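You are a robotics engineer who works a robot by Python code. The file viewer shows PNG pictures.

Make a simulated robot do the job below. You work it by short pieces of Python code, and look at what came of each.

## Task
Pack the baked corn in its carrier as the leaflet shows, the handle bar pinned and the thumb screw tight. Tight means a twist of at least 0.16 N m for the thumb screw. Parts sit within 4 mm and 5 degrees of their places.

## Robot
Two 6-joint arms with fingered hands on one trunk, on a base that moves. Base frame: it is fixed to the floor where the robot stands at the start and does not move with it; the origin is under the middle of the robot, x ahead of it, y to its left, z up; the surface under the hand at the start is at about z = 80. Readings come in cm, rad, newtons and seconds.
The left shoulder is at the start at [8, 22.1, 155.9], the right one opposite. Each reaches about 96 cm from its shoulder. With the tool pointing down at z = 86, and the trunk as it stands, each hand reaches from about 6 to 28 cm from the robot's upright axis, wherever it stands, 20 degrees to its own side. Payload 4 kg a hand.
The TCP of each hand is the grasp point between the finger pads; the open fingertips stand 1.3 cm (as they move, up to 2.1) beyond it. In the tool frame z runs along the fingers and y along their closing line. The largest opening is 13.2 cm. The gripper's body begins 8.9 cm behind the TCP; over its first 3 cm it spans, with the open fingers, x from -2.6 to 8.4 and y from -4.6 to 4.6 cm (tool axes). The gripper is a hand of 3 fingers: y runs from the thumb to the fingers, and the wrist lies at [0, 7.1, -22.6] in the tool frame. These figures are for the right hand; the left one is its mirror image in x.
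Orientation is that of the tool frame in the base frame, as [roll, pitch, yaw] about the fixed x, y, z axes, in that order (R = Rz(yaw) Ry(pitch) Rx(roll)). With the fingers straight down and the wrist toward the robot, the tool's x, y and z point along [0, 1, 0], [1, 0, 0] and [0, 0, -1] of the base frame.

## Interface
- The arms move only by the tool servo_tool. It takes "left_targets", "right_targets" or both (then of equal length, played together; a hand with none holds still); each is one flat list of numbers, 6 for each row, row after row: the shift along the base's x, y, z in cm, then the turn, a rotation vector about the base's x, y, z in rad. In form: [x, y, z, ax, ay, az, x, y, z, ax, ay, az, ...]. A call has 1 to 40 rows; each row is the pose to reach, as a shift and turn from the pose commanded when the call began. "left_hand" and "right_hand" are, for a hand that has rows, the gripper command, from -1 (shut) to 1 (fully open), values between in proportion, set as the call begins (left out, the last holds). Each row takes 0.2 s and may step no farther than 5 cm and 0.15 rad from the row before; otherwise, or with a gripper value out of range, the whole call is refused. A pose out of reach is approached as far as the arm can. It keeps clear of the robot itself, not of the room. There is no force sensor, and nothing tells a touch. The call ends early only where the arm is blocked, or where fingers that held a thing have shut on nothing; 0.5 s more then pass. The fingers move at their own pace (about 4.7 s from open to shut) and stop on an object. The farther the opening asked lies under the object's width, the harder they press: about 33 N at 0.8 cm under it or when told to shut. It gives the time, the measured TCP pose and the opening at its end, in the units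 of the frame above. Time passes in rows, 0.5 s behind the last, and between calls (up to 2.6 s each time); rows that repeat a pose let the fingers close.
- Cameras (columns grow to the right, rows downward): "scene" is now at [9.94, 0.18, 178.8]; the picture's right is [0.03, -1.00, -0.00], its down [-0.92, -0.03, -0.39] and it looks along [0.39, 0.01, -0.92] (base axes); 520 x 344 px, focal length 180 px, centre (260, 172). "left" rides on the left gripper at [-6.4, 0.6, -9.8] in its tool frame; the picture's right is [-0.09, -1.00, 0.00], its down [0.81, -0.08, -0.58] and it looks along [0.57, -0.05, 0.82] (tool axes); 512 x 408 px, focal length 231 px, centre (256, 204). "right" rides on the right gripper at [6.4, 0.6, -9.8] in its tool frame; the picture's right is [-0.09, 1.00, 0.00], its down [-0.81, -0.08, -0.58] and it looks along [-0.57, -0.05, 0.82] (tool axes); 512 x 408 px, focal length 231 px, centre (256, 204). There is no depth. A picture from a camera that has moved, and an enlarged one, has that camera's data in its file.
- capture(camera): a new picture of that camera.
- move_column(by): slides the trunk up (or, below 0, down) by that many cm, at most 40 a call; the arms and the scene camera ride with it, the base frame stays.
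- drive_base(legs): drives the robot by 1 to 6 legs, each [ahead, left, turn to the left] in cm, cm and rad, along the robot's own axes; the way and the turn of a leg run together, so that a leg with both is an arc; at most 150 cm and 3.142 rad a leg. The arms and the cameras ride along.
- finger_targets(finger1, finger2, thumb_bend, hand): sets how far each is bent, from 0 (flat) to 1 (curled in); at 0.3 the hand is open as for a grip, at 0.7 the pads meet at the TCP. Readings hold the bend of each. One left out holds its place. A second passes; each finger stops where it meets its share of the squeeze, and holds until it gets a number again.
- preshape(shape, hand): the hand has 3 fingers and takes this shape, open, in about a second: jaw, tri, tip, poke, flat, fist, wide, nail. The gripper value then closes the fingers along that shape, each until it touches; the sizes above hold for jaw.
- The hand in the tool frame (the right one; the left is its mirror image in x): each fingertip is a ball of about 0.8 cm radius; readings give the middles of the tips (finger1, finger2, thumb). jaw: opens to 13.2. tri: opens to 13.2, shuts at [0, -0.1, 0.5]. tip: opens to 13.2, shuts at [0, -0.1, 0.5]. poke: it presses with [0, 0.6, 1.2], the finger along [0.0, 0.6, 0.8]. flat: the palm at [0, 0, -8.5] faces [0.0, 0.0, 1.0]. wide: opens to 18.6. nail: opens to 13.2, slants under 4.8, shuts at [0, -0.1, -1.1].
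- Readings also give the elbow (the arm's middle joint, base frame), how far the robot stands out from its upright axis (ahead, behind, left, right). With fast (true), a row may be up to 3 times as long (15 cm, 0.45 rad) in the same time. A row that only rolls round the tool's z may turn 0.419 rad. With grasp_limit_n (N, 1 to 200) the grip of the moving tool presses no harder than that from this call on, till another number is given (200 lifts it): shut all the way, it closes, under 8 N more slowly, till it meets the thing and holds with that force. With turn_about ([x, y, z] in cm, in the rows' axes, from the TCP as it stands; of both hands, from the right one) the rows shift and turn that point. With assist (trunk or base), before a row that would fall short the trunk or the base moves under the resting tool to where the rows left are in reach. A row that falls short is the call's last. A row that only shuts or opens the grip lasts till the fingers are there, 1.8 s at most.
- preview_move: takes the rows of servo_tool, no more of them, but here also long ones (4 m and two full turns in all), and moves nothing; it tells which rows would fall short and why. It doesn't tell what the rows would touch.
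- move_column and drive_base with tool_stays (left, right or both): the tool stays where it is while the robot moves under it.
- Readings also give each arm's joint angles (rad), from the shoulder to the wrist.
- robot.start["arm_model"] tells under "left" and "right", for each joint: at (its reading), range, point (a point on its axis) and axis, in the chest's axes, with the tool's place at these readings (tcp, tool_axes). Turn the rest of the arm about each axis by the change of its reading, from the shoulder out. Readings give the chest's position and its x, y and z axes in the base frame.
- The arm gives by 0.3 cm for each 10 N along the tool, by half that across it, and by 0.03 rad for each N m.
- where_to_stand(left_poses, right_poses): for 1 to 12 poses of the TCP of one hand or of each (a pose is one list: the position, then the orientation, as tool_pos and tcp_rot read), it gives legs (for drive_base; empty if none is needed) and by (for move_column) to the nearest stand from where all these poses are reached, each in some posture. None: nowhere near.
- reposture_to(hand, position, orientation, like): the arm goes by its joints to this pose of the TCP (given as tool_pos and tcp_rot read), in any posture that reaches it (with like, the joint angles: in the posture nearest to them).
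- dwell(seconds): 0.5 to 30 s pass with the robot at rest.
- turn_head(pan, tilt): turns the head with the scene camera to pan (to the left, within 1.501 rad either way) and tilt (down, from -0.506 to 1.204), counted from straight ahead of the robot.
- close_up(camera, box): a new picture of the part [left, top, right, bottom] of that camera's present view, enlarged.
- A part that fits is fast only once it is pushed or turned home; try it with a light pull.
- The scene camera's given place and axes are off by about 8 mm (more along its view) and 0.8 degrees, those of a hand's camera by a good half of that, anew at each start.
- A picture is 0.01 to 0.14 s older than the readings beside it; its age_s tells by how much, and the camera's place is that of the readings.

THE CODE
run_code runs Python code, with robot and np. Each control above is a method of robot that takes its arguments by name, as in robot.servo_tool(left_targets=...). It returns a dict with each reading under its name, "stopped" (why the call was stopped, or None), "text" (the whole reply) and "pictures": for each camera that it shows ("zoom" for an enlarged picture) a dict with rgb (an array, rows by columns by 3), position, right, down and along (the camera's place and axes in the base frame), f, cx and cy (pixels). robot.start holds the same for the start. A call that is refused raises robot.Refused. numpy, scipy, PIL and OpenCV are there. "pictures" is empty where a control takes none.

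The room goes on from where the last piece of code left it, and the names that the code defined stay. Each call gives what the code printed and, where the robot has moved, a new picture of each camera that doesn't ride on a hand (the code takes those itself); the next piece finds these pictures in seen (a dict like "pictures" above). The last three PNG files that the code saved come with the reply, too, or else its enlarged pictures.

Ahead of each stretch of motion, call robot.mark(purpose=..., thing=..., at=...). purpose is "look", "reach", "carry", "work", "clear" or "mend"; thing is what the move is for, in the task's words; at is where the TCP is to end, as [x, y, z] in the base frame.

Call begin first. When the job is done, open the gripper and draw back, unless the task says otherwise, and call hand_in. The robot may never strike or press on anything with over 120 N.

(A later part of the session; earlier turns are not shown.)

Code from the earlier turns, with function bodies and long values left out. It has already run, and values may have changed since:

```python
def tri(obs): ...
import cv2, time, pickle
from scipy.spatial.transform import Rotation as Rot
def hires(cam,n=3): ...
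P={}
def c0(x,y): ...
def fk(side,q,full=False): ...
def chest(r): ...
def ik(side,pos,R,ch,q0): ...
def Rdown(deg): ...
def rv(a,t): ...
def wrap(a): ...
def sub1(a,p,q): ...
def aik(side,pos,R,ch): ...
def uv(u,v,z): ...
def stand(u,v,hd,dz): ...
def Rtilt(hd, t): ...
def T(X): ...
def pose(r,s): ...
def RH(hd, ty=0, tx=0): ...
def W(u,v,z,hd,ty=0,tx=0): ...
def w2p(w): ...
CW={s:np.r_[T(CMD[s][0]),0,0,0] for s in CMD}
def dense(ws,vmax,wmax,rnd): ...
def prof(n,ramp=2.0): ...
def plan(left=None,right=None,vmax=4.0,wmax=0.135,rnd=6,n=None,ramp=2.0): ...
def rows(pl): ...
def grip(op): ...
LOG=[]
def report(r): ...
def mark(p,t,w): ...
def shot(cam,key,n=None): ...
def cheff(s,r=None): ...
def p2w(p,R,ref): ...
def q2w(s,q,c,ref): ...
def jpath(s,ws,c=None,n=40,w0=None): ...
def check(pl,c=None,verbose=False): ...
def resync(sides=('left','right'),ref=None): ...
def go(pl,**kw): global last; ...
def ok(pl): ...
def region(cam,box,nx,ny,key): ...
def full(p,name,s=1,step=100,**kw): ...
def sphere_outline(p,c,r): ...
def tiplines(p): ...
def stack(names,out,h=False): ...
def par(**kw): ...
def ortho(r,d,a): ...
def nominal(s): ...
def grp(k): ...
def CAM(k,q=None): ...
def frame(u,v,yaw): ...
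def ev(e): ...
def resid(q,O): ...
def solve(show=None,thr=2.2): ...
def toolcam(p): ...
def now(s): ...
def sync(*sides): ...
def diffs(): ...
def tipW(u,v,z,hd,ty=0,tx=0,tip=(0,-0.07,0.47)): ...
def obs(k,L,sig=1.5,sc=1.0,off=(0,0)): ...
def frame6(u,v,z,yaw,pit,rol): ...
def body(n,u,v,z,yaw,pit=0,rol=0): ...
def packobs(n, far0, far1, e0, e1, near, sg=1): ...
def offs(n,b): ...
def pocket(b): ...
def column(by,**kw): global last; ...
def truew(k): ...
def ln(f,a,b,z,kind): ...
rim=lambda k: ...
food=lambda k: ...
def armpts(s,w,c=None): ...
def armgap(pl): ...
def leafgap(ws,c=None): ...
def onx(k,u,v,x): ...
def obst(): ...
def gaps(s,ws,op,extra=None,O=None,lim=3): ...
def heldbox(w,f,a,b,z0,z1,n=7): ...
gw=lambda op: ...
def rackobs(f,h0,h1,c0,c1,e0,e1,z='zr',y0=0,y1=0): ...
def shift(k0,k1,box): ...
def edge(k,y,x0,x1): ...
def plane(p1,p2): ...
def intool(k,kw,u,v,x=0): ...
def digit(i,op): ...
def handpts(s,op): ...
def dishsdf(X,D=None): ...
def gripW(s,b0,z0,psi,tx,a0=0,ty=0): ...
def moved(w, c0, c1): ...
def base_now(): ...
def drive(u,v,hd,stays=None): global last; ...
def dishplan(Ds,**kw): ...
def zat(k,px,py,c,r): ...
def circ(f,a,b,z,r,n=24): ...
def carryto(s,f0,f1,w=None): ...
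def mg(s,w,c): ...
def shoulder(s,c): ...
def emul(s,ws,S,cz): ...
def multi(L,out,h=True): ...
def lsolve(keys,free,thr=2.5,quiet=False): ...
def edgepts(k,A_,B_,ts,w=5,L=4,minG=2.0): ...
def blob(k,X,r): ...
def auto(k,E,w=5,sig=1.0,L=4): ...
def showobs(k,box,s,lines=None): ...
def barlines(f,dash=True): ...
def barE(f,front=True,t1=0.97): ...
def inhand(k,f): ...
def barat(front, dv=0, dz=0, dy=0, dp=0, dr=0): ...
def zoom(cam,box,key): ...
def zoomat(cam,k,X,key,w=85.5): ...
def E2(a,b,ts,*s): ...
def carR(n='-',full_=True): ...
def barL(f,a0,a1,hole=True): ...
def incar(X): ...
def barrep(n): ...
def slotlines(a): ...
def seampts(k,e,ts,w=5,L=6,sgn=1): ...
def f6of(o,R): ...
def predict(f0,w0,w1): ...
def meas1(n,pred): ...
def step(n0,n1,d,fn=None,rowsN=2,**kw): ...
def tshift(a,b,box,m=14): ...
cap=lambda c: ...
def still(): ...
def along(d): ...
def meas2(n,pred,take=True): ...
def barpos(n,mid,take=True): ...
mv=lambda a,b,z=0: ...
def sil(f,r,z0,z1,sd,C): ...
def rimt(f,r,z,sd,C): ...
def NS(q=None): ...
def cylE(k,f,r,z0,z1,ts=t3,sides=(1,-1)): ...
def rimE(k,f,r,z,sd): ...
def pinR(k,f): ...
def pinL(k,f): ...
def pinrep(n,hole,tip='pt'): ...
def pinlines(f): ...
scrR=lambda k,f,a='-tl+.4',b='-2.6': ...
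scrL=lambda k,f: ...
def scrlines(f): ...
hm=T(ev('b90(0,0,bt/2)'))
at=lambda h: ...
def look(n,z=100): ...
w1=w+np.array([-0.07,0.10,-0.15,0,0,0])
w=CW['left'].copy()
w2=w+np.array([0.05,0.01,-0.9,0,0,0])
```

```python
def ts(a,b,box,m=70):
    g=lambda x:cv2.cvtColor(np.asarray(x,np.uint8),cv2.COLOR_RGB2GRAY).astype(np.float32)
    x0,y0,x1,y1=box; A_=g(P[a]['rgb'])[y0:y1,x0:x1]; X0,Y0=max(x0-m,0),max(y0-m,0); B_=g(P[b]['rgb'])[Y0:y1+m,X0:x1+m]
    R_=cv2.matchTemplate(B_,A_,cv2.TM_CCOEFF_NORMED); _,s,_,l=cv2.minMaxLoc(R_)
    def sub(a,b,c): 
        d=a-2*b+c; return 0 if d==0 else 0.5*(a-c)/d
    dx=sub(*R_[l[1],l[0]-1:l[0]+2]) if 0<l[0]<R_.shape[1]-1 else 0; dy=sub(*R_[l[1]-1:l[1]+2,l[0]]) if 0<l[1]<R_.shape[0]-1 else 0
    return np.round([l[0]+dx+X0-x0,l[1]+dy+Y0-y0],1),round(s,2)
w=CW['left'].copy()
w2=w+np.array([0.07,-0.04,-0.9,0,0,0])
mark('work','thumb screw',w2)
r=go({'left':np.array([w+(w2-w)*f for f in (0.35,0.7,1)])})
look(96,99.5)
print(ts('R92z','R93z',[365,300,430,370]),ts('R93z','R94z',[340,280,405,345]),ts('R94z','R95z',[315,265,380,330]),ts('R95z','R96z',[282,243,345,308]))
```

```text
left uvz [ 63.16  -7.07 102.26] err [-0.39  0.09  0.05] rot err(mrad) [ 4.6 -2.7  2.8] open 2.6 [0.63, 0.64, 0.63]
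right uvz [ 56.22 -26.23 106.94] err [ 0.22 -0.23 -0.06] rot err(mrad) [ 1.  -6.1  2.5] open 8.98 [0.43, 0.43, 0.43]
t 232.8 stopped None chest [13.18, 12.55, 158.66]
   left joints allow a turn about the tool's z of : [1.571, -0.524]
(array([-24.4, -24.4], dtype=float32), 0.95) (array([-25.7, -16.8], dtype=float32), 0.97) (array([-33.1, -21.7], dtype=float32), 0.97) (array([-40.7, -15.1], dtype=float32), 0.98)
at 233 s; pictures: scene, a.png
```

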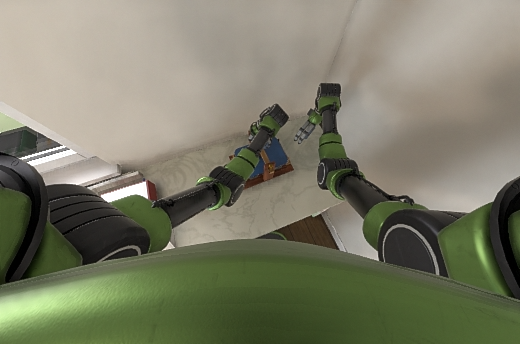

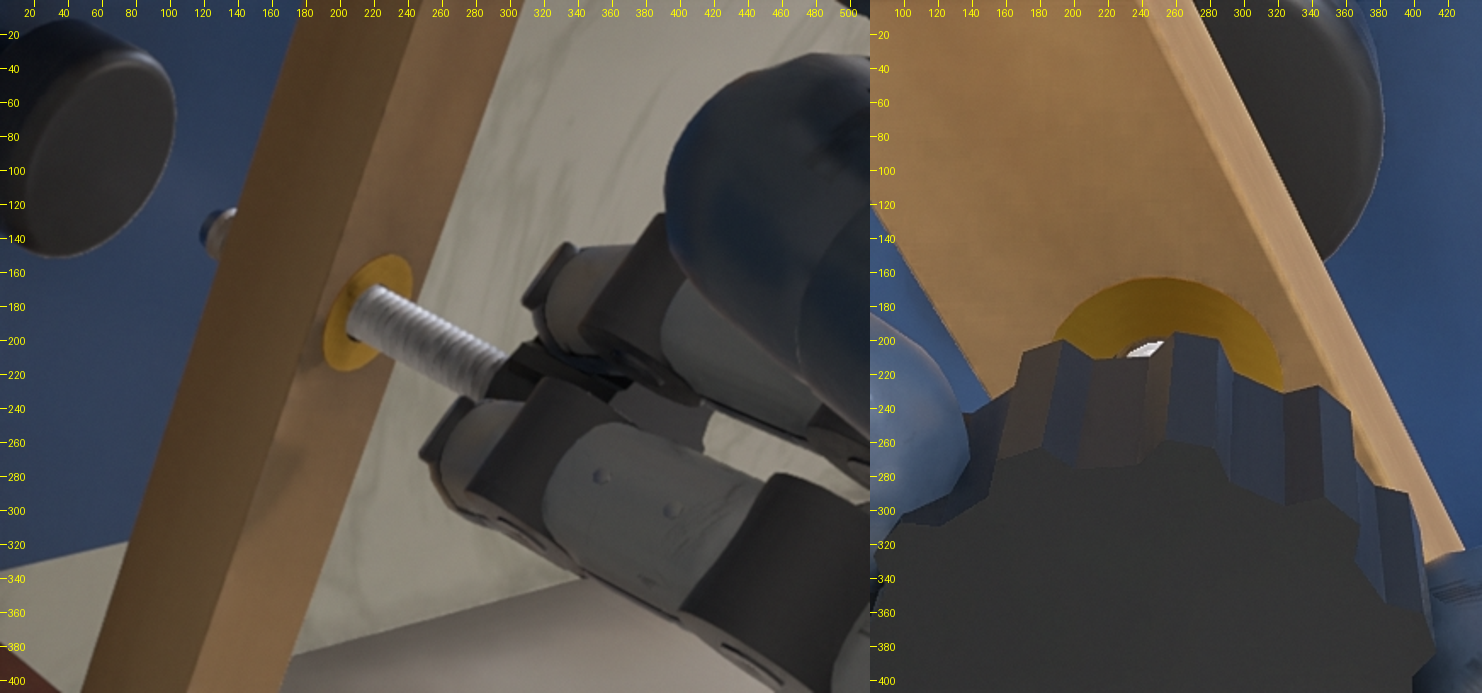

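```python
w=CW['left'].copy()
w2=w+np.array([0.0,0.0,-1.0,0,0,0])
mark('work','thumb screw',w2)
r=go({'left':np.array([w+(w2-w)*f for f in (0.35,0.7,1)])})
look(97,99.5)
print(ts('R96z','R97z',[242,228,305,293]))
```

```text
left uvz [ 63.22  -7.15 101.27] err [-0.32  0.01  0.06] rot err(mrad) [ 4.6 -2.7  2.8] open 2.61 [0.63, 0.64, 0.63]
right uvz [ 56.23 -26.24 106.93] err [ 0.23 -0.24 -0.07] rot err(mrad) [ 1.  -6.1  2.5] open 8.98 [0.43, 0.43, 0.43]
t 233.9 stopped None chest [13.19, 12.54, 158.66]
   left joints allow a turn about the tool's z of : [1.571, -0.698]
(array([-39.1, -20.4], dtype=float32), 0.82)
at 234 s; pictures: scene, a.png
```

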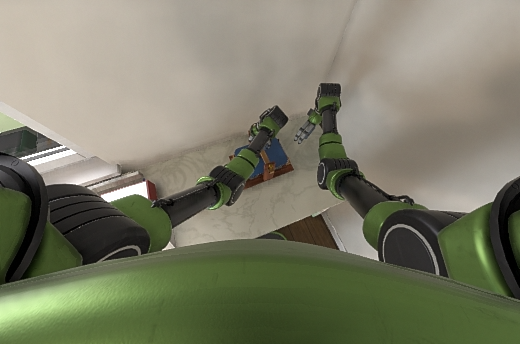

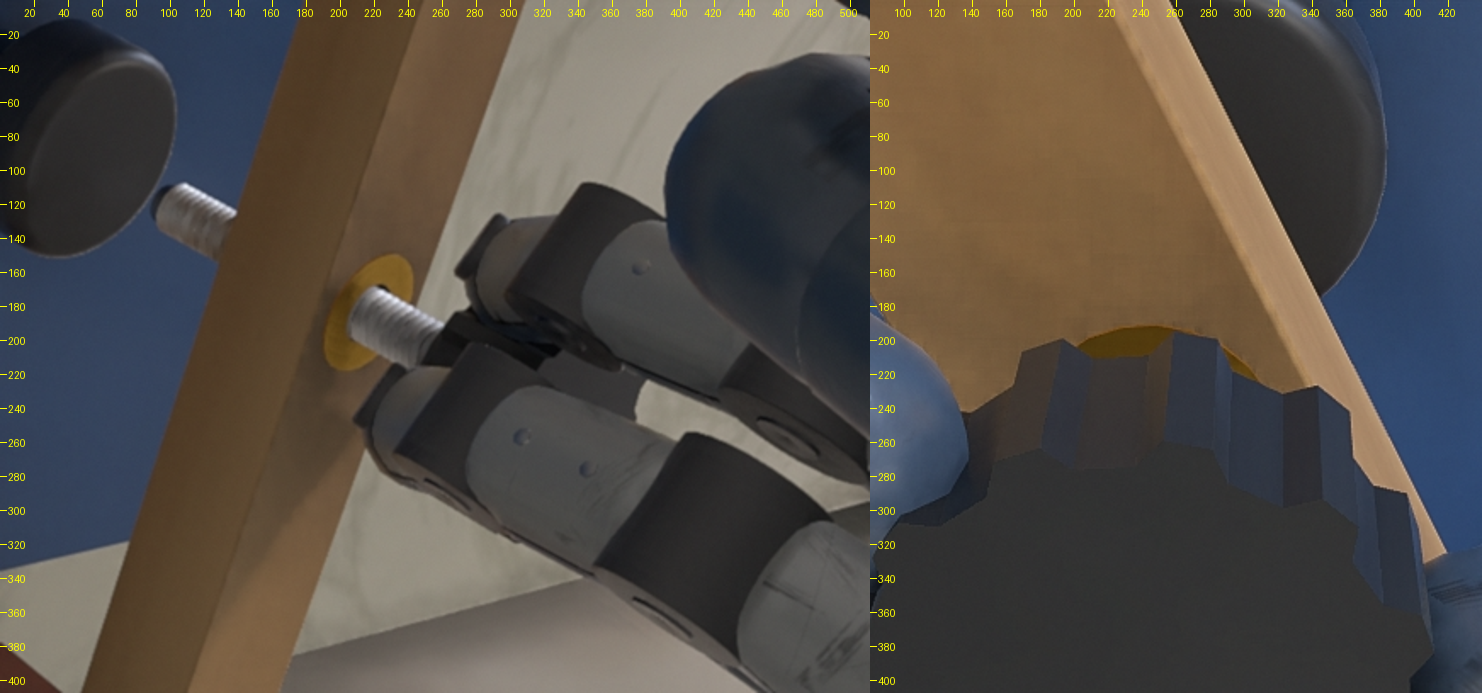

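```python
w=CW['left'].copy()
w2=w+np.array([-0.02,0.02,-0.7,0,0,0])
mark('work','thumb screw',w2)
r=go({'left':np.array([w+(w2-w)*f for f in (0.35,0.7,1)])})
look(98,99.5)
print(ts('R97z','R98z',[245,215,330,290]))
```

```text
left uvz [ 63.27  -7.06 100.73] err [-0.25  0.08  0.22] rot err(mrad) [ 4.6 -2.7  2.8] open 2.61 [0.63, 0.64, 0.63]
right uvz [ 56.22 -26.24 106.93] err [ 0.22 -0.24 -0.07] rot err(mrad) [ 1.  -6.1  2.5] open 8.98 [0.43, 0.43, 0.43]
t 234.8 stopped None chest [13.18, 12.54, 158.66]
   left joints allow a turn about the tool's z of : [1.571, -0.698]
(array([-22.4, -18. ], dtype=float32), 0.97)
at 235 s; pictures: scene, a.png
```

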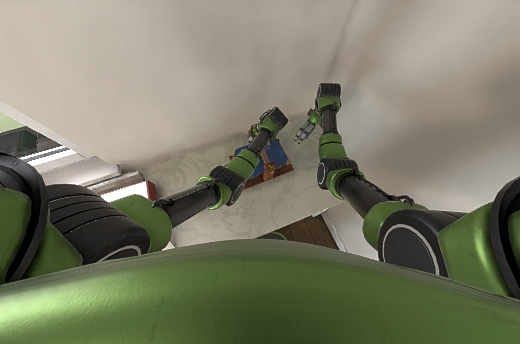

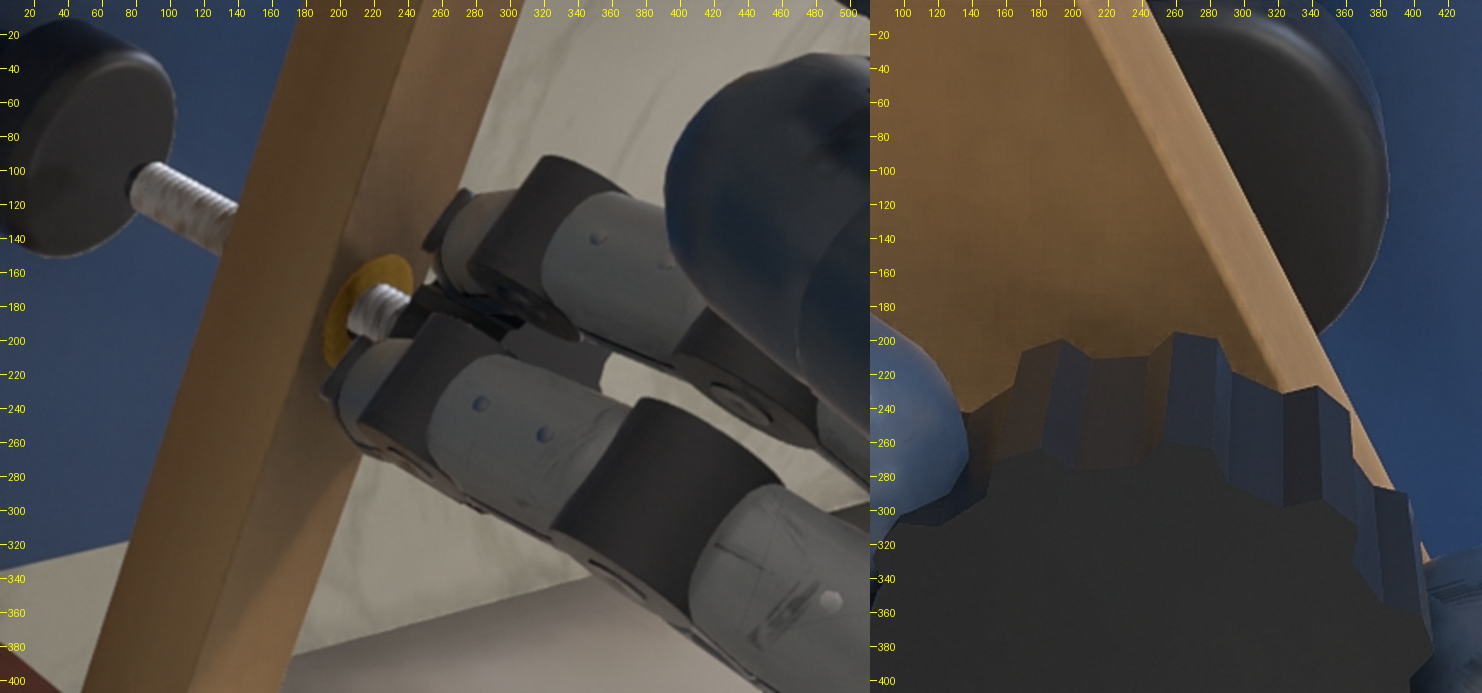

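```python
w=CW['left'].copy()
w2=w+np.array([0.02,0.0,-0.55,0,0,0])
mark('work','thumb screw',w2)
r=go({'left':np.array([w+(w2-w)*f for f in (0.5,1)])})
look(99,99.5)
print(ts('R98z','R99z',[225,200,310,275]), ts('R97z','R98z',[85,100,115,140]), ts('R98z','R99z',[70,90,100,128]))
```

```text
left uvz [ 63.29  -7.1  100.4 ] err [-0.25  0.04  0.44] rot err(mrad) [ 3.6 -4.3  2.9] open 2.6 [0.63, 0.64, 0.63]
right uvz [ 56.2  -26.2  106.94] err [ 0.2  -0.2  -0.06] rot err(mrad) [ 1.  -6.1  2.5] open 8.98 [0.43, 0.43, 0.43]
t 235.8 stopped None chest [13.11, 12.64, 158.55]
   left joints allow a turn about the tool's z of : [1.571, -4.363]
(array([-16.7,  -4.2], dtype=float32), 0.97) (array([-15.6, -12.7], dtype=float32), 0.92) (array([-7.1, -6.3], dtype=float32), 0.97)
at 236 s; pictures: scene, a.png
```

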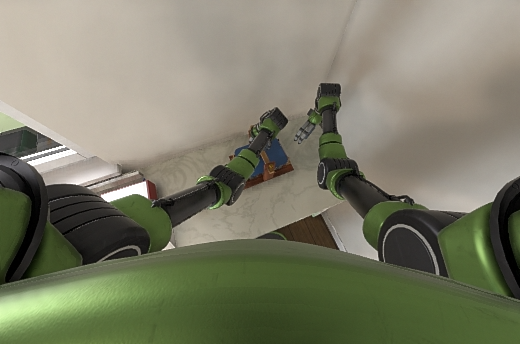

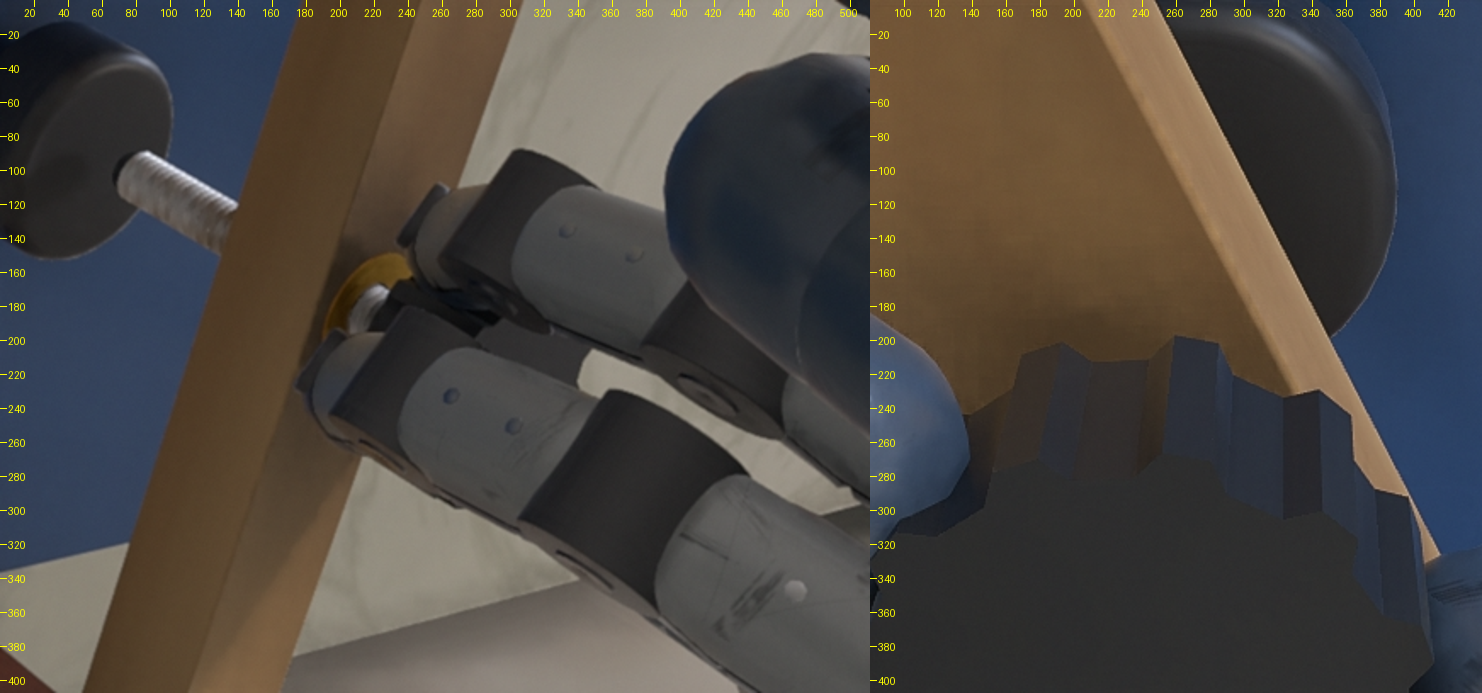

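```python
ch=cheff('left')
print(CW['left'])
for hd in range(-240,131,15):
    w=[63.4,-7.15,100.2,hd,0,0]
    q,m,re=aik('left',*w2p(w),ch)[0]
    print(hd,np.round(q,2),round(m,3),round(re,1),armgap({'left':[w]}))
```

```text
[  63.55   -7.14   99.96 -138.     -1.16    2.63]
-240 [-0.39  0.26  0.    1.41 -0.02 -0.97 -3.11] -0.105 12.5 [11.8]
-225 [-0.43  0.27  0.    1.4  -0.25 -1.01 -2.75] 0.251 12.3 [11.8]
-210 [-0.46  0.29  0.    1.36 -0.44 -1.1  -2.43] 0.575 11.6 [11.8]
-195 [-0.49  0.33  0.    1.31 -0.57 -1.22 -2.14] 0.786 10.5 [11.3]
-180 [-0.51  0.38  0.    1.24 -0.66 -1.36 -1.89] 0.643 9.2 [9.9]
-165 [-0.52  0.44  0.    1.15 -0.7  -1.51 -1.66] 0.497 7.7 [8.9]
-150 [-0.52  0.5   0.    1.05 -0.69 -1.65 -1.44] 0.358 6.2 [8.2]
-135 [-0.51  0.57  0.    0.94 -0.65 -1.77 -1.21] 0.235 4.7 [8.]
-120 [-0.49  0.63  0.    0.82 -0.57 -1.87 -0.97] 0.134 3.3 [8.2]
-105 [-0.47  0.7   0.    0.71 -0.45 -1.95 -0.73] 0.062 2.2 [8.9]
-90 [-0.44  0.76  0.    0.6  -0.31 -1.99 -0.47] 0.022 1.4 [9.9]
-75 [-0.41  0.8   0.    0.52 -0.15 -2.   -0.22] 0.008 0.9 [9.5]
-60 [-0.38  0.81  0.    0.49  0.01 -2.    0.02] 0.007 0.7 [8.4]
-45 [-0.35  0.79  0.    0.53  0.18 -2.    0.27] 0.01 0.9 [7.8]
-30 [-0.33  0.74  0.    0.62  0.33 -1.98  0.52] 0.028 1.5 [7.8]
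-15 [-0.3   0.69  0.    0.73  0.47 -1.93  0.78] 0.074 2.4 [8.5]
0 [-0.28  0.62  0.    0.85  0.58 -1.86  1.02] 0.152 3.6 [9.6]
15 [-0.27  0.55  0.    0.96  0.66 -1.75  1.25] 0.257 5.0 [11.]
30 [-0.26  0.49  0.    1.07  0.69 -1.62  1.48] 0.384 6.5 [11.8]
45 [-0.26  0.43  0.    1.17  0.69 -1.48  1.7 ] 0.525 8.0 [11.8]
60 [-0.27  0.37  0.    1.25  0.64 -1.34  1.94] 0.671 9.5 [11.8]
75 [-0.29  0.32  0.    1.32  0.55 -1.2   2.2 ] 0.807 10.8 [11.8]
90 [-0.32  0.29  0.    1.37  0.4  -1.07  2.49] 0.516 11.7 [11.8]
105 [-0.35  0.27  0.    1.4   0.21 -0.99  2.82] 0.184 12.3 [11.8]
120 [-0.39  0.26  0.    1.41 -0.02 -0.97 -3.11] -0.105 12.5 [11.8]
at 236 s; pictures: none, as the robot has not moved
```

```python
w=CW['left'].copy()
p,R=w2p(w); sc=np.array([0.03,0.135,0.5]); S0=p+R@sc
def about(hd,S,ty,tx,sc=sc):
    R=RH(hd,ty,tx); return np.array(list(T3(S-R@sc))+[hd,ty,tx])
_c,_s=np.cos(np.radians(15)),np.sin(np.radians(15))
def T3(X): return np.array([X[0]*_c-X[1]*_s,X[0]*_s+X[1]*_c,X[2]])
print(T3(p),w,about(w[3],S0,w[4],w[5]),Rot.from_matrix(RH(-200,w[4],w[5])@R.T).as_rotvec())
fr=prof(13,2.0); ws=np.array([about(w[3]-88*f,S0,w[4],w[5]) for f in fr])
print(np.round(ws,2),np.radians(88*np.diff(np.r_[0,fr])).max())
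assert np.allclose(about(w[3],S0,w[4],w[5]),w,atol=1e-3)
print(ok({'left':ws}))
mark('work','thumb screw',ws[-1])
r=go({'left':ws})
look(100,99.5)
print(ts('R99z','R100z',[62,84,95,122],20), ts('R99z','R100z',[40,25,105,75],10),ts('R99z','R100z',[0,120,70,160],10))
```

```text
[63.55 -7.14 99.96] [  63.55   -7.14   99.96 -138.     -1.16    2.63] [  63.55   -7.14   99.96 -138.     -1.16    2.63] [ 0.   -0.   -1.08]
[[  63.55   -7.14   99.96 -140.     -1.16    2.63]
 [  63.57   -7.15   99.96 -146.     -1.16    2.63]
 [  63.59   -7.16   99.96 -154.     -1.16    2.63]
 [  63.61   -7.17   99.96 -162.     -1.16    2.63]
 [  63.62   -7.19   99.96 -170.     -1.16    2.63]
 [  63.64   -7.21   99.96 -178.     -1.16    2.63]
 [  63.65   -7.23   99.96 -186.     -1.16    2.63]
 [  63.65   -7.25   99.96 -194.     -1.16    2.63]
 [  63.66   -7.27   99.96 -202.     -1.16    2.63]
 [  63.66   -7.3    99.96 -210.     -1.16    2.63]
 [  63.66   -7.32   99.96 -218.     -1.16    2.63]
 [  63.65   -7.34   99.96 -224.     -1.16    2.63]
 [  63.65   -7.34   99.96 -226.     -1.16    2.63]] 0.13962634015954642
left 13 rows; min margin 0.21 min reach 5.8 max dq 0.17 end q [-0.41  0.3   0.    1.35 -0.19 -1.02 -2.8 ]
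True
left uvz [ 63.19  -7.44 100.43] err [-0.46 -0.1   0.47] rot err(mrad) [-4.7 -4.6 10.8] open 2.55 [0.63, 0.64, 0.63]
right uvz [ 56.18 -26.23 106.96] err [ 0.18 -0.23 -0.04] rot err(mrad) [-0.  -8.8  3.5] open 8.98 [0.43, 0.43, 0.43]
t 238.9 stopped None chest [13.08, 12.78, 158.55]
   left joints allow a turn about the tool's z of : [0.175, -2.618]
Traceback (most recent call last):
  File "code159", line 5, in look
    zoomat('right','R90',uv(63,-7.3,z),'R%dz'%n,85.5); zoom('left',[205,120,305,199.7],'L%dz'%n)
    ~~~~~~^^^^^^^^^^^^^^^^^^^^^^^^^^^^^^^^^^^^^^^^^^^
  File "code111", line 5, in zoomat
    q=proj(CAM(k),X)/3; h=w*408/512; x0=np.clip(q[0]-w/2,0,512-w); y0=np.clip(q[1]-h/2,0,408-h); return zoom(cam,[x0,y0,x0+w,y0+h],key)
           ~~~^^^
  File "code19", line 18, in CAM
    q=q or PAR; p=P[k]; c=p['cam']; g=grp(k)
                                      ~~~^^^
  File "code19", line 16, in grp
    def grp(k): return re.match(r'[A-Z]+\d*',k).group(0)
                       ^^^^^^^^
AttributeError: 'numpy.float64' object has no attribute 'match'
at 239 s; pictures: scene
```

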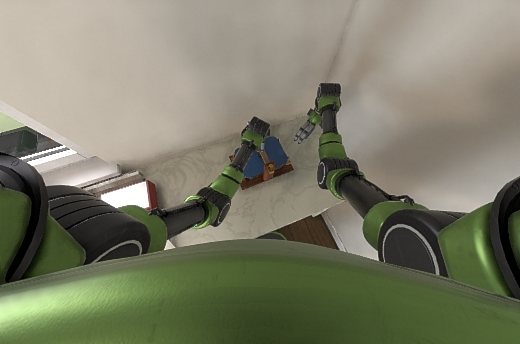

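```python
import re
look(100,99.5)
print(ts('R99z','R100z',[62,84,95,122],20), ts('R99z','R100z',[40,25,105,75],10),ts('R99z','R100z',[12,120,70,160],10))
```

```text
(array([-0.4,  0.8], dtype=float32), 0.98) (array([ 0.9, -0.2], dtype=float32), 0.99) (array([ 1. , -0.7], dtype=float32), 0.98)
at 239 s; pictures: a.png
```

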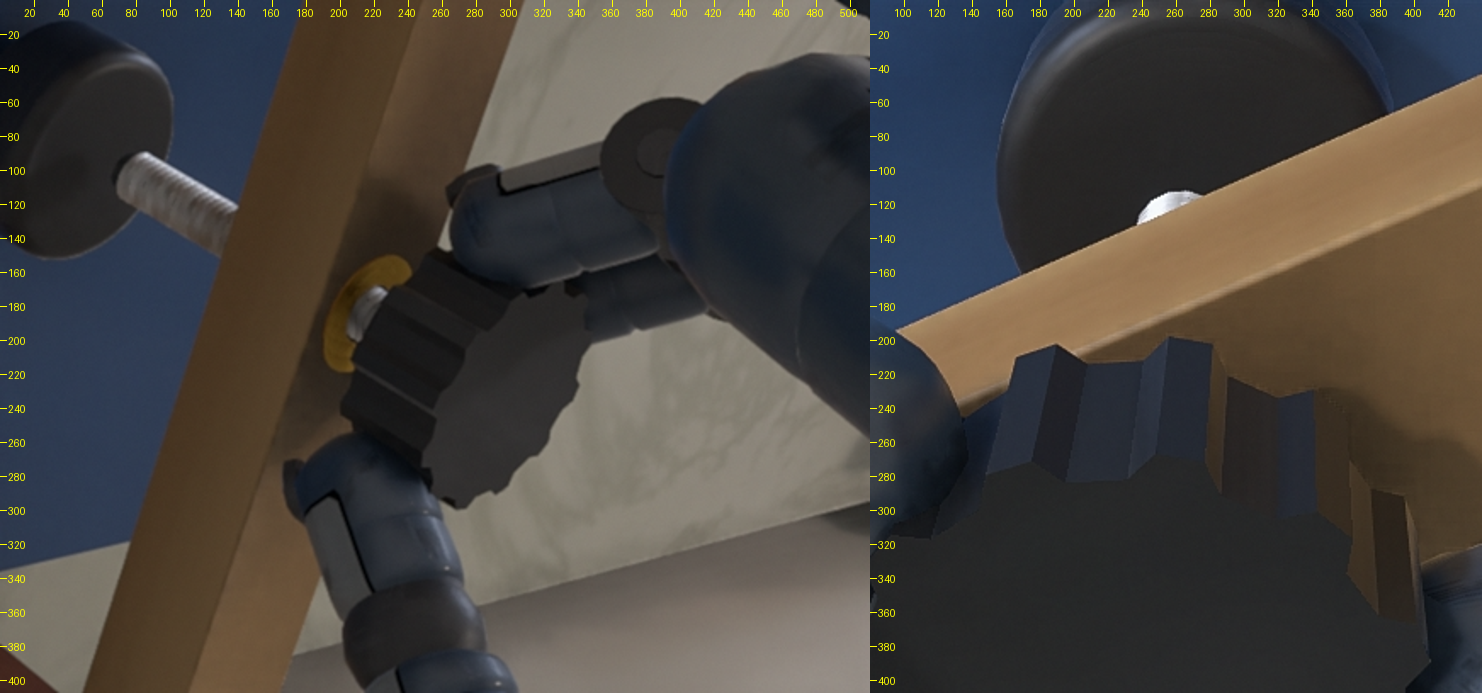

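```python
zoomat('right','R90',uv(63,-7.3,96),'R100y',85.5)
multi([(P['R100y'],[100,60,290,260],3.8),(P['R100y'],[280,170,470,370],3.8)],'a.png')
c=P['R100y']
def prj(c,X):
    d=np.array(X)-np.array(c['position']); 
    return np.array([c['cx']+c['f']*d@np.array(c['right'])/(d@np.array(c['along'])), c['cy']+c['f']*d@np.array(c['down'])/(d@np.array(c['along']))])
for z in (92.65,93,93.3,96.5,98.33,99,100.5): print(z,prj(c,uv(hm[0],hm[1],z)))
```

```text
92.65 [171.85 142.63]
93 [181.07 148.05]
93.3 [189.08 152.74]
96.5 [280.52 206.4 ]
98.33 [338.36 240.34]
99 [360.67 253.43]
100.5 [413.03 284.15]
at 239 s; pictures: a.png
```

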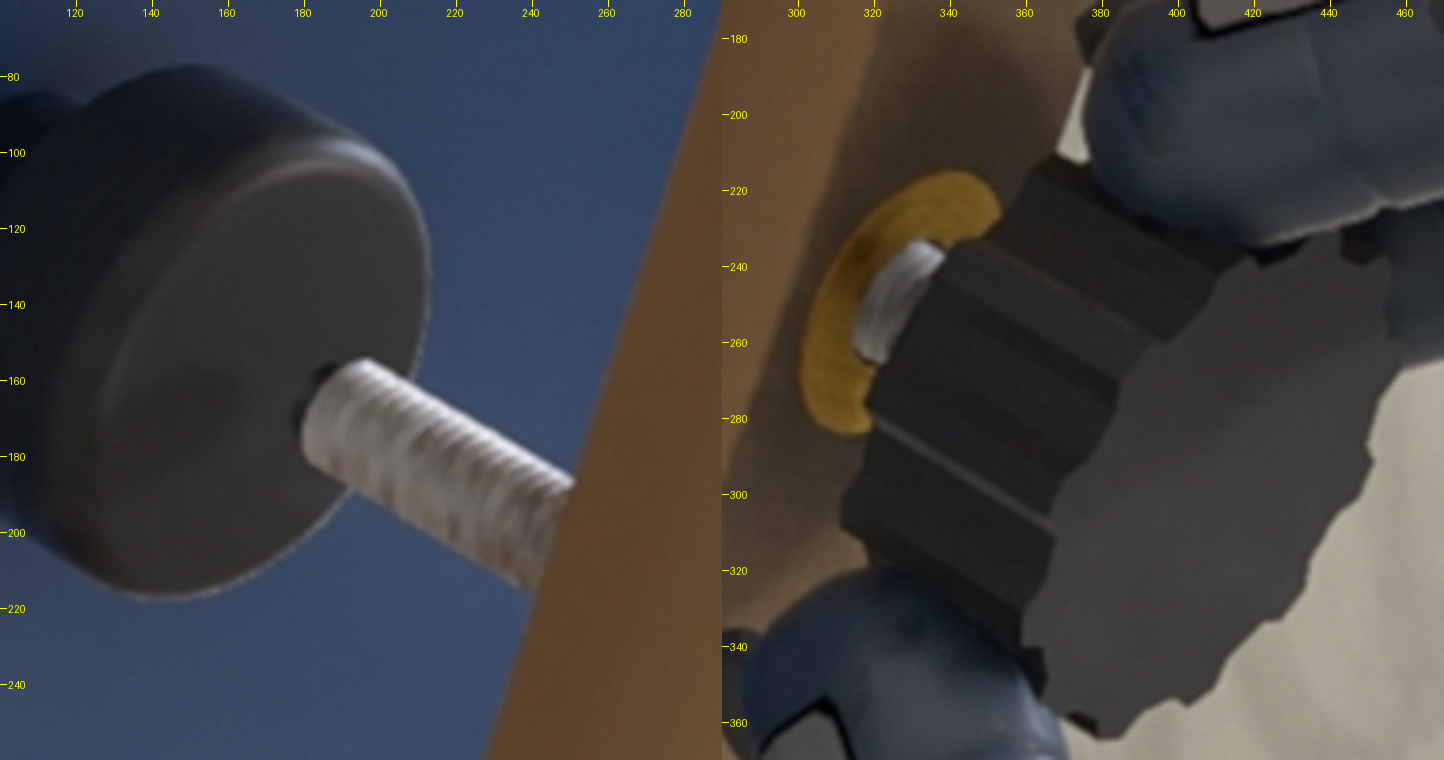

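```python
seenb=[]
for r_ in LOG:
    b=r_.get('robot x, y, heading')
    if b is not None:
        x=tuple(np.round([*T3([b[0],b[1],0])[:2],np.degrees(b[2])],0))
        if not seenb or np.abs(np.array(x)-seenb[-1]).max()>1.5: seenb.append(np.array(x))
print(np.array(seenb))
for dv in (0,-4,-6,-8,-10,-12):
    chl=cheff('left'); chr_=cheff('right'); d=uv(0,dv,0)
    ms=[aik('left',*w2p([63.4,-7.15,100.2,hd,0,0]),(chl[0]+d,chl[1]))[0] for hd in range(-225,106,15)]
    rr=aik('right',*w2p(CW['right']),(chr_[0]+d,chr_[1]))[0]
    print(dv,round(min(m[1] for m in ms[1:-1]),3),round(min(m[2] for m in ms),1),np.round(ms[0][0],2),np.round(ms[-1][0],2),'right',round(rr[1],2),round(rr[2],1))
```

```text
[[  0.  -0.  -0.]
 [ 10.   6. -15.]
 [  9.  16. -39.]]
0 0.014 0.6 [-0.42  0.27  0.    1.39 -0.24 -1.   -2.76] [-0.35  0.27  0.    1.4   0.21 -0.99  2.81] right 0.35 7.2
-4 -0.132 3.1 [-0.37  0.19  0.    1.5  -0.2  -1.02 -2.83] [-0.28  0.19  0.    1.5   0.25 -1.03  2.75] right 0.31 8.7
-6 -0.175 4.2 [-0.33  0.15  0.    1.55 -0.17 -1.02 -2.87] [-0.25  0.16  0.    1.54  0.27 -1.05  2.71] right 0.3 9.3
-8 -0.208 5.3 [-0.3   0.11  0.    1.6  -0.15 -1.03 -2.91] [-0.21  0.12  0.    1.59  0.3  -1.07  2.68] right 0.28 9.9
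-10 -0.236 6.4 [-0.26  0.08  0.    1.64 -0.12 -1.03 -2.95] [-0.18  0.09  0.    1.62  0.32 -1.09  2.64] right 0.27 10.5
-12 -0.261 7.4 [-0.22  0.04  0.    1.68 -0.09 -1.03 -3.  ] [-0.13  0.06  0.    1.66  0.35 -1.11  2.6 ] right 0.26 10.9
at 239 s; pictures: none, as the robot has not moved
```

```python
chl=cheff('left')
dirn=np.array([-37.9,40])/55.1
for tx in (0,2.5,4,6,8,10):
    out=[]
    for d in (-0.5,0,0.5,1,1.5,2,3,4):
        D=uv(*(dirn*d),0)
        ms=[aik('left',*w2p(about(hd,uv(63.5,-7.28,99.65),0,tx)),(chl[0]+D,chl[1]))[0] for hd in range(-150,31,5)]
        out.append('%4.1f:(%.3f,%.1f)'%(d,min(m[1] for m in ms),min(m[2] for m in ms)))
    print(tx,' '.join(out))
print(T3(S0))
```

```text
0 -0.5:(-0.019,1.0)  0.0:(0.020,0.6)  0.5:(0.062,0.2)  1.0:(0.104,-0.3)  1.5:(0.144,-0.7)  2.0:(0.140,-1.1)  3.0:(0.134,-2.0)  4.0:(0.127,-2.9)
2.5 -0.5:(-0.044,2.0)  0.0:(-0.020,1.6)  0.5:(0.009,1.2)  1.0:(0.044,0.7)  1.5:(0.089,0.3)  2.0:(0.136,-0.1)  3.0:(0.176,-1.0)  4.0:(0.174,-1.9)
4 -0.5:(-0.050,2.6)  0.0:(-0.030,2.2)  0.5:(-0.006,1.8)  1.0:(0.021,1.3)  1.5:(0.053,0.9)  2.0:(0.095,0.5)  3.0:(0.176,-0.4)  4.0:(0.176,-1.3)
6 -0.5:(-0.052,3.4)  0.0:(-0.034,3.0)  0.5:(-0.015,2.6)  1.0:(0.006,2.1)  1.5:(0.030,1.7)  2.0:(0.057,1.3)  3.0:(0.136,0.4)  4.0:(0.176,-0.5)
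8 -0.5:(-0.048,4.2)  0.0:(-0.033,3.8)  0.5:(-0.016,3.4)  1.0:(0.001,2.9)  1.5:(0.021,2.5)  2.0:(0.043,2.1)  3.0:(0.096,1.2)  4.0:(0.180,0.3)
10 -0.5:(-0.040,5.0)  0.0:(-0.027,4.6)  0.5:(-0.012,4.1)  1.0:(0.003,3.7)  1.5:(0.020,3.3)  2.0:(0.038,2.8)  3.0:(0.080,2.0)  4.0:(0.135,1.1)
[63.5  -7.29 99.47]
at 239 s; pictures: none, as the robot has not moved
```

```python
def rows(pl):
    out={}
    for s,ws in pl.items():
        p0,R0_=w2p(CW[s]); L=[]; pv=np.zeros(3)
        for w in ws:
            p,R=w2p(w); a=Rot.from_matrix(R@R0_.T).as_rotvec(); n=np.linalg.norm(a)
            if n>1e-9:
                b=a*(n-2*np.pi)/n
                if np.linalg.norm(b-pv)<np.linalg.norm(a-pv): a=b
            pv=a; L+=list(p-p0)+list(a)
        out[s+'_targets']=[float(x) for x in L]
    return out
C0=np.array([63.5,-7.29,100.33])
w=CW['left'].copy(); w1=np.r_[C0,-226,0,0]
for tx in (0,):
    ws=[w+(w1-w)*f for f in (0.2,0.6,1)]+[np.r_[C0,-226+330*f,0,tx] for f in prof(18,2.0)]
    pv=robot.preview_move(**rows({'left':ws})); print(pv['text'])
for z in (100.6,100.0):
  for du in (-0.3,0.3):
    ws=[np.r_[C0[0]+du,C0[1]-du,z,-226+330*f,0,0] for f in prof(39,2.0)]
    pv=robot.preview_move(**rows({'left':ws})); print(z,du,pv['text'][:400])
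zoom('left',[195,140,315,235.6],'L100h'); multi([(P['L100h'],[0,0,512,408],1.7)],'a.png')
```

```text
every row is in reach
left fingertips at the last pose, as now bent (base frame): [[59.8, -21.1, 100.1], [57.5, -21.8, 100.1], [59.7, -25.3, 100.1]]
100.6 -0.3 left hand would fall short: row 17, 18, 19, 20, 21, 22, 23 (row 17: joint 5 at its end (1 is at the shoulder); short by 0.3 cm and 0.052 rad; another posture of the arm reaches the last pose; with assist the robot looks for a place from which the rows are in reach)
left fingertips at the last pose, as now bent (base frame): [[59.6, -20.7, 100.3], [57.3, -21.4, 100.3], [59.4, -24.9, 100.4]]
100.6 0.3 every row is in reach
left fingertips at the last pose, as now bent (base frame): [[60.0, -21.5, 100.3], [57.7, -22.2, 100.3], [59.9, -25.6, 100.4]]
100.0 -0.3 every row is in reach
left fingertips at the last pose, as now bent (base frame): [[59.6, -20.7, 99.7], [57.3, -21.4, 99.7], [59.4, -24.9, 99.8]]
100.0 0.3 every row is in reach
left fingertips at the last pose, as now bent (base frame): [[60.0, -21.5, 99.7], [57.7, -22.2, 99.7], [59.9, -25.6, 99.8]]
at 239 s; pictures: scene, a.png
```

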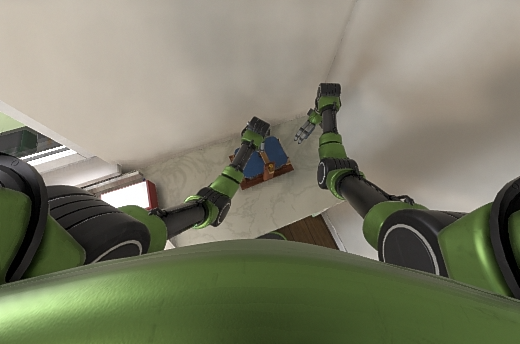

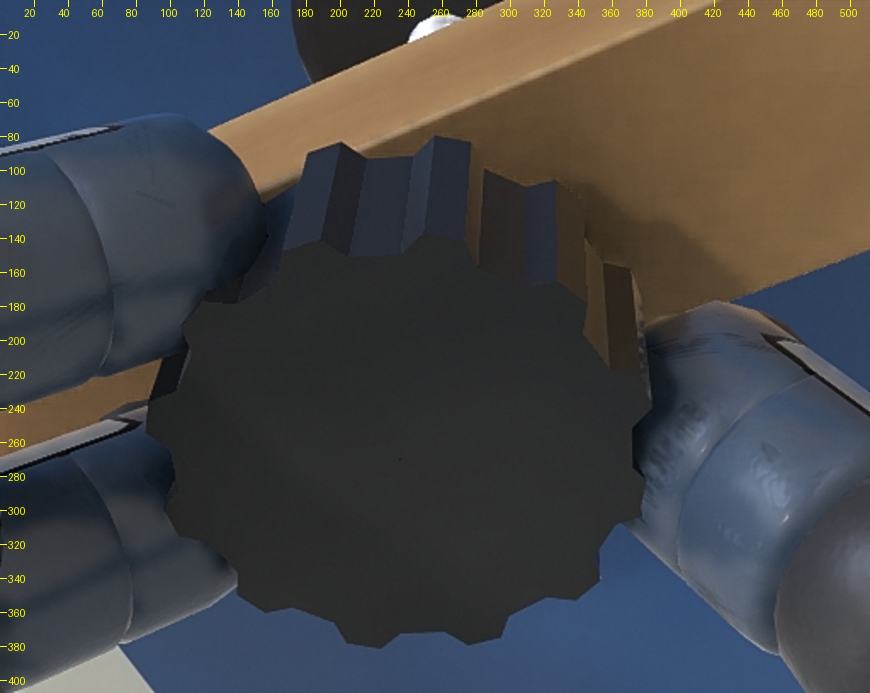

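```python
w=CW['left'].copy(); w1=np.r_[C0,-226,0,0]
mark('work','thumb screw',w1)
r=go({'left':np.array([w+(w1-w)*f for f in (0.1,0.3,0.7,1)])},left_hand=grip(5.6))
zoom('left',[195,140,315,235.6],'L101h'); zoomat('right','R90',uv(63,-7.3,96),'R101y',85.5)
multi([(P['R101y'],[80,40,512,408],1.7),(P['L101h'],[0,0,512,408],1.5)],'a.png')
print(ts('L100h','L101h',[150,300,370,400],40),ts('R100y','R101y',[172,150,205,188],20), ts('R100y','R101y',[150,85,220,140],10),ts('R100y','R101y',[115,190,185,225],10),ts('R100y','R101y',[370,310,450,375],15),ts('R100y','R101y',[295,205,335,250],15))
```

```text
left uvz [ 63.13  -7.25 100.55] err [-0.37  0.04  0.22] rot err(mrad) [ 2.1 -4.3  7.6] open 5.55 [0.54, 0.53, 0.53]
right uvz [ 56.21 -26.21 106.95] err [ 0.21 -0.21 -0.05] rot err(mrad) [ 1.  -6.1  2.5] open 8.98 [0.43, 0.43, 0.43]
t 240.2 stopped None chest [13.18, 12.73, 158.7]
   left joints allow a turn about the tool's z of : [0.175, -5.76]
(array([ 7. , -0.2], dtype=float32), 0.96) (array([ 0.1, -0.4], dtype=float32), 0.98) (array([ 0.2, -0.5], dtype=float32), 0.99) (array([-0.4, -0.4], dtype=float32), 0.98) (array([-0. , -0.3], dtype=float32), 1.0) (array([-0.2, -0.4], dtype=float32), 0.97)
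at 240 s; pictures: scene, a.png
```

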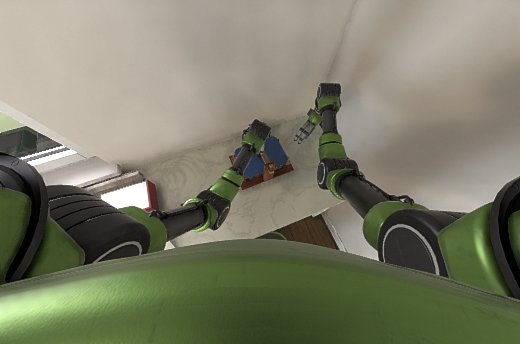

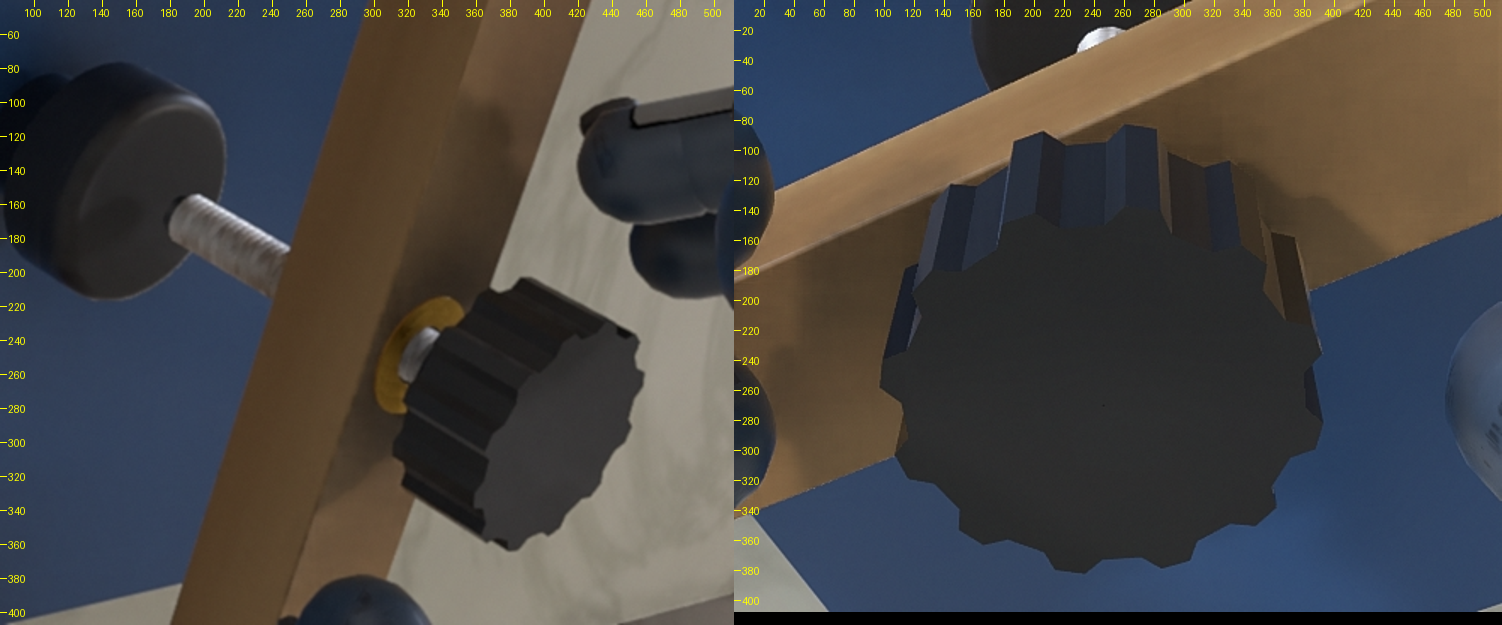

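```python
def headlook(n):
    zoom('left',[195,140,315,235.6],'L%dh'%n); zoomat('right','R90',uv(63,-7.3,96),'R%dy'%n,85.5)
    multi([(P['R%dy'%n],[80,40,512,408],1.7),(P['L%dh'%n],[0,0,512,408],1.5)],'a.png')
    t=ts('R101y','R%dy'%n,[172,150,205,188],28); k=ts('R101y','R%dy'%n,[150,85,220,130],10); b=ts('R101y','R%dy'%n,[295,205,335,228],10)
    print('tip',t,'knob',k,'insert',b,'sunk cm',np.round(-(t[0]-k[0])@[0.863,0.505]/30.8,3))
ws=np.array([np.r_[C0,-226+165*f,0,0] for f in prof(11,2.0)])
print(np.radians(np.diff(ws[:,3])))
mark('work','thumb screw',ws[-1])
r=go({'left':ws}); print(r['left_joint angles'])
headlook(102)
```

```text
[0.24 0.32 0.32 0.32 0.32 0.32 0.32 0.32 0.24 0.08]
left uvz [ 63.34  -7.13 100.5 ] err [-0.16  0.16  0.17] rot err(mrad) [6.8 1.  2.9] open 5.55 [0.54, 0.53, 0.53]
right uvz [ 56.22 -26.23 106.94] err [ 0.22 -0.23 -0.06] rot err(mrad) [ 1.  -6.1  2.5] open 8.98 [0.43, 0.43, 0.43]
t 243.8 stopped None chest [13.17, 12.56, 158.61]
   left joints allow a turn about the tool's z of : [2.967, -2.967]
[-0.389, 0.798, 0.0, 0.531, 0.007, -2.03, 0.017]
tip (array([ 1.4, -0.4], dtype=float32), 0.97) knob (array([ 0.8, -0.5], dtype=float32), 0.99) insert (array([ 0.8, -0.3], dtype=float32), 0.99) sunk cm -0.018
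at 244 s; pictures: scene, a.png
```

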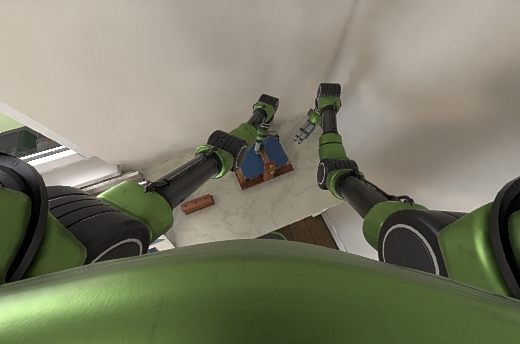

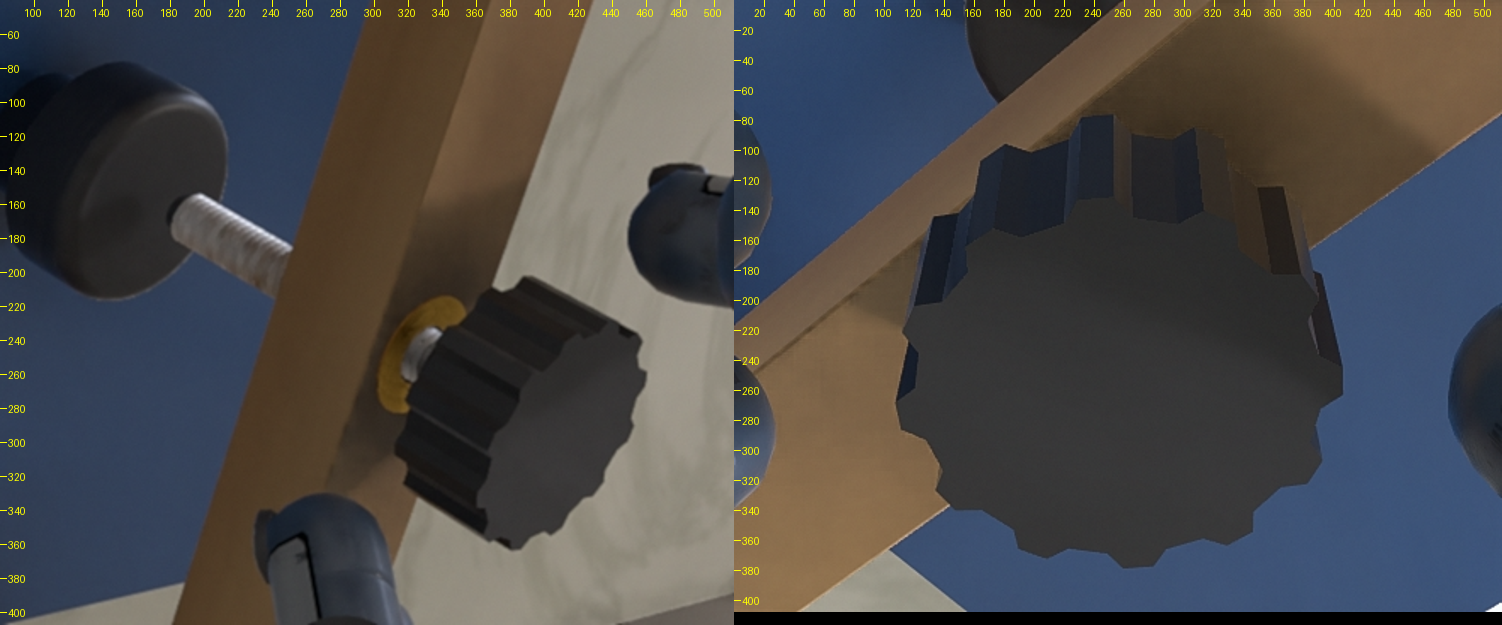

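```python
ws=np.array([np.r_[C0,-61+165*f,0,0] for f in prof(10,2.0)])
mark('work','thumb screw',ws[-1])
r=go({'left':ws}); print(r['left_joint angles'])
zoom('left',[195,140,315,235.6],'L103h')
if not r['bad']:
    r=go({'left':[CW['left']]},left_hand=-1,grasp_limit_n=10); print(r['left_fingertips'])
headlook(104)
multi([(P['L103h'],[0,0,512,408],1.4),(P['L104h'],[0,0,512,408],1.4)],'b.png')
```

```text
left uvz [ 63.23  -7.08 100.55] err [-0.27  0.21  0.22] rot err(mrad) [-3.2  0.5  2.2] open 5.56 [0.54, 0.53, 0.53]
right uvz [ 56.23 -26.21 106.94] err [ 0.23 -0.21 -0.06] rot err(mrad) [-0.9 -7.   2.5] open 8.98 [0.43, 0.43, 0.43]
t 247.1 stopped None chest [13.15, 12.59, 158.47]
   left joints allow a turn about the tool's z of : [5.934, 0.0]
[-0.353, 0.258, 0.0, 1.421, 0.22, -1.005, 2.801]
left uvz [ 63.24  -7.09 100.51] err [-0.26  0.2   0.18] rot err(mrad) [-3.2  0.5  2.2] open 2.54 [0.64, 0.64, 0.6]
right uvz [ 56.24 -26.23 106.94] err [ 0.24 -0.23 -0.06] rot err(mrad) [-0.9 -7.   2.5] open 8.98 [0.43, 0.43, 0.43]
t 249.5 stopped None chest [13.16, 12.58, 158.47]
   left joints allow a turn about the tool's z of : [5.934, 0.0]
[[-1.22, 1.74, 0.49], [1.24, 1.77, 0.59], [-0.1, -2.4, 0.35]]
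tip (array([-0.9,  0.4], dtype=float32), 0.98) knob (array([ 1.6, -1. ], dtype=float32), 0.99) insert (array([ 0.5, -1.3], dtype=float32), 0.84) sunk cm 0.047
at 250 s; pictures: scene, a.png, b.png
```

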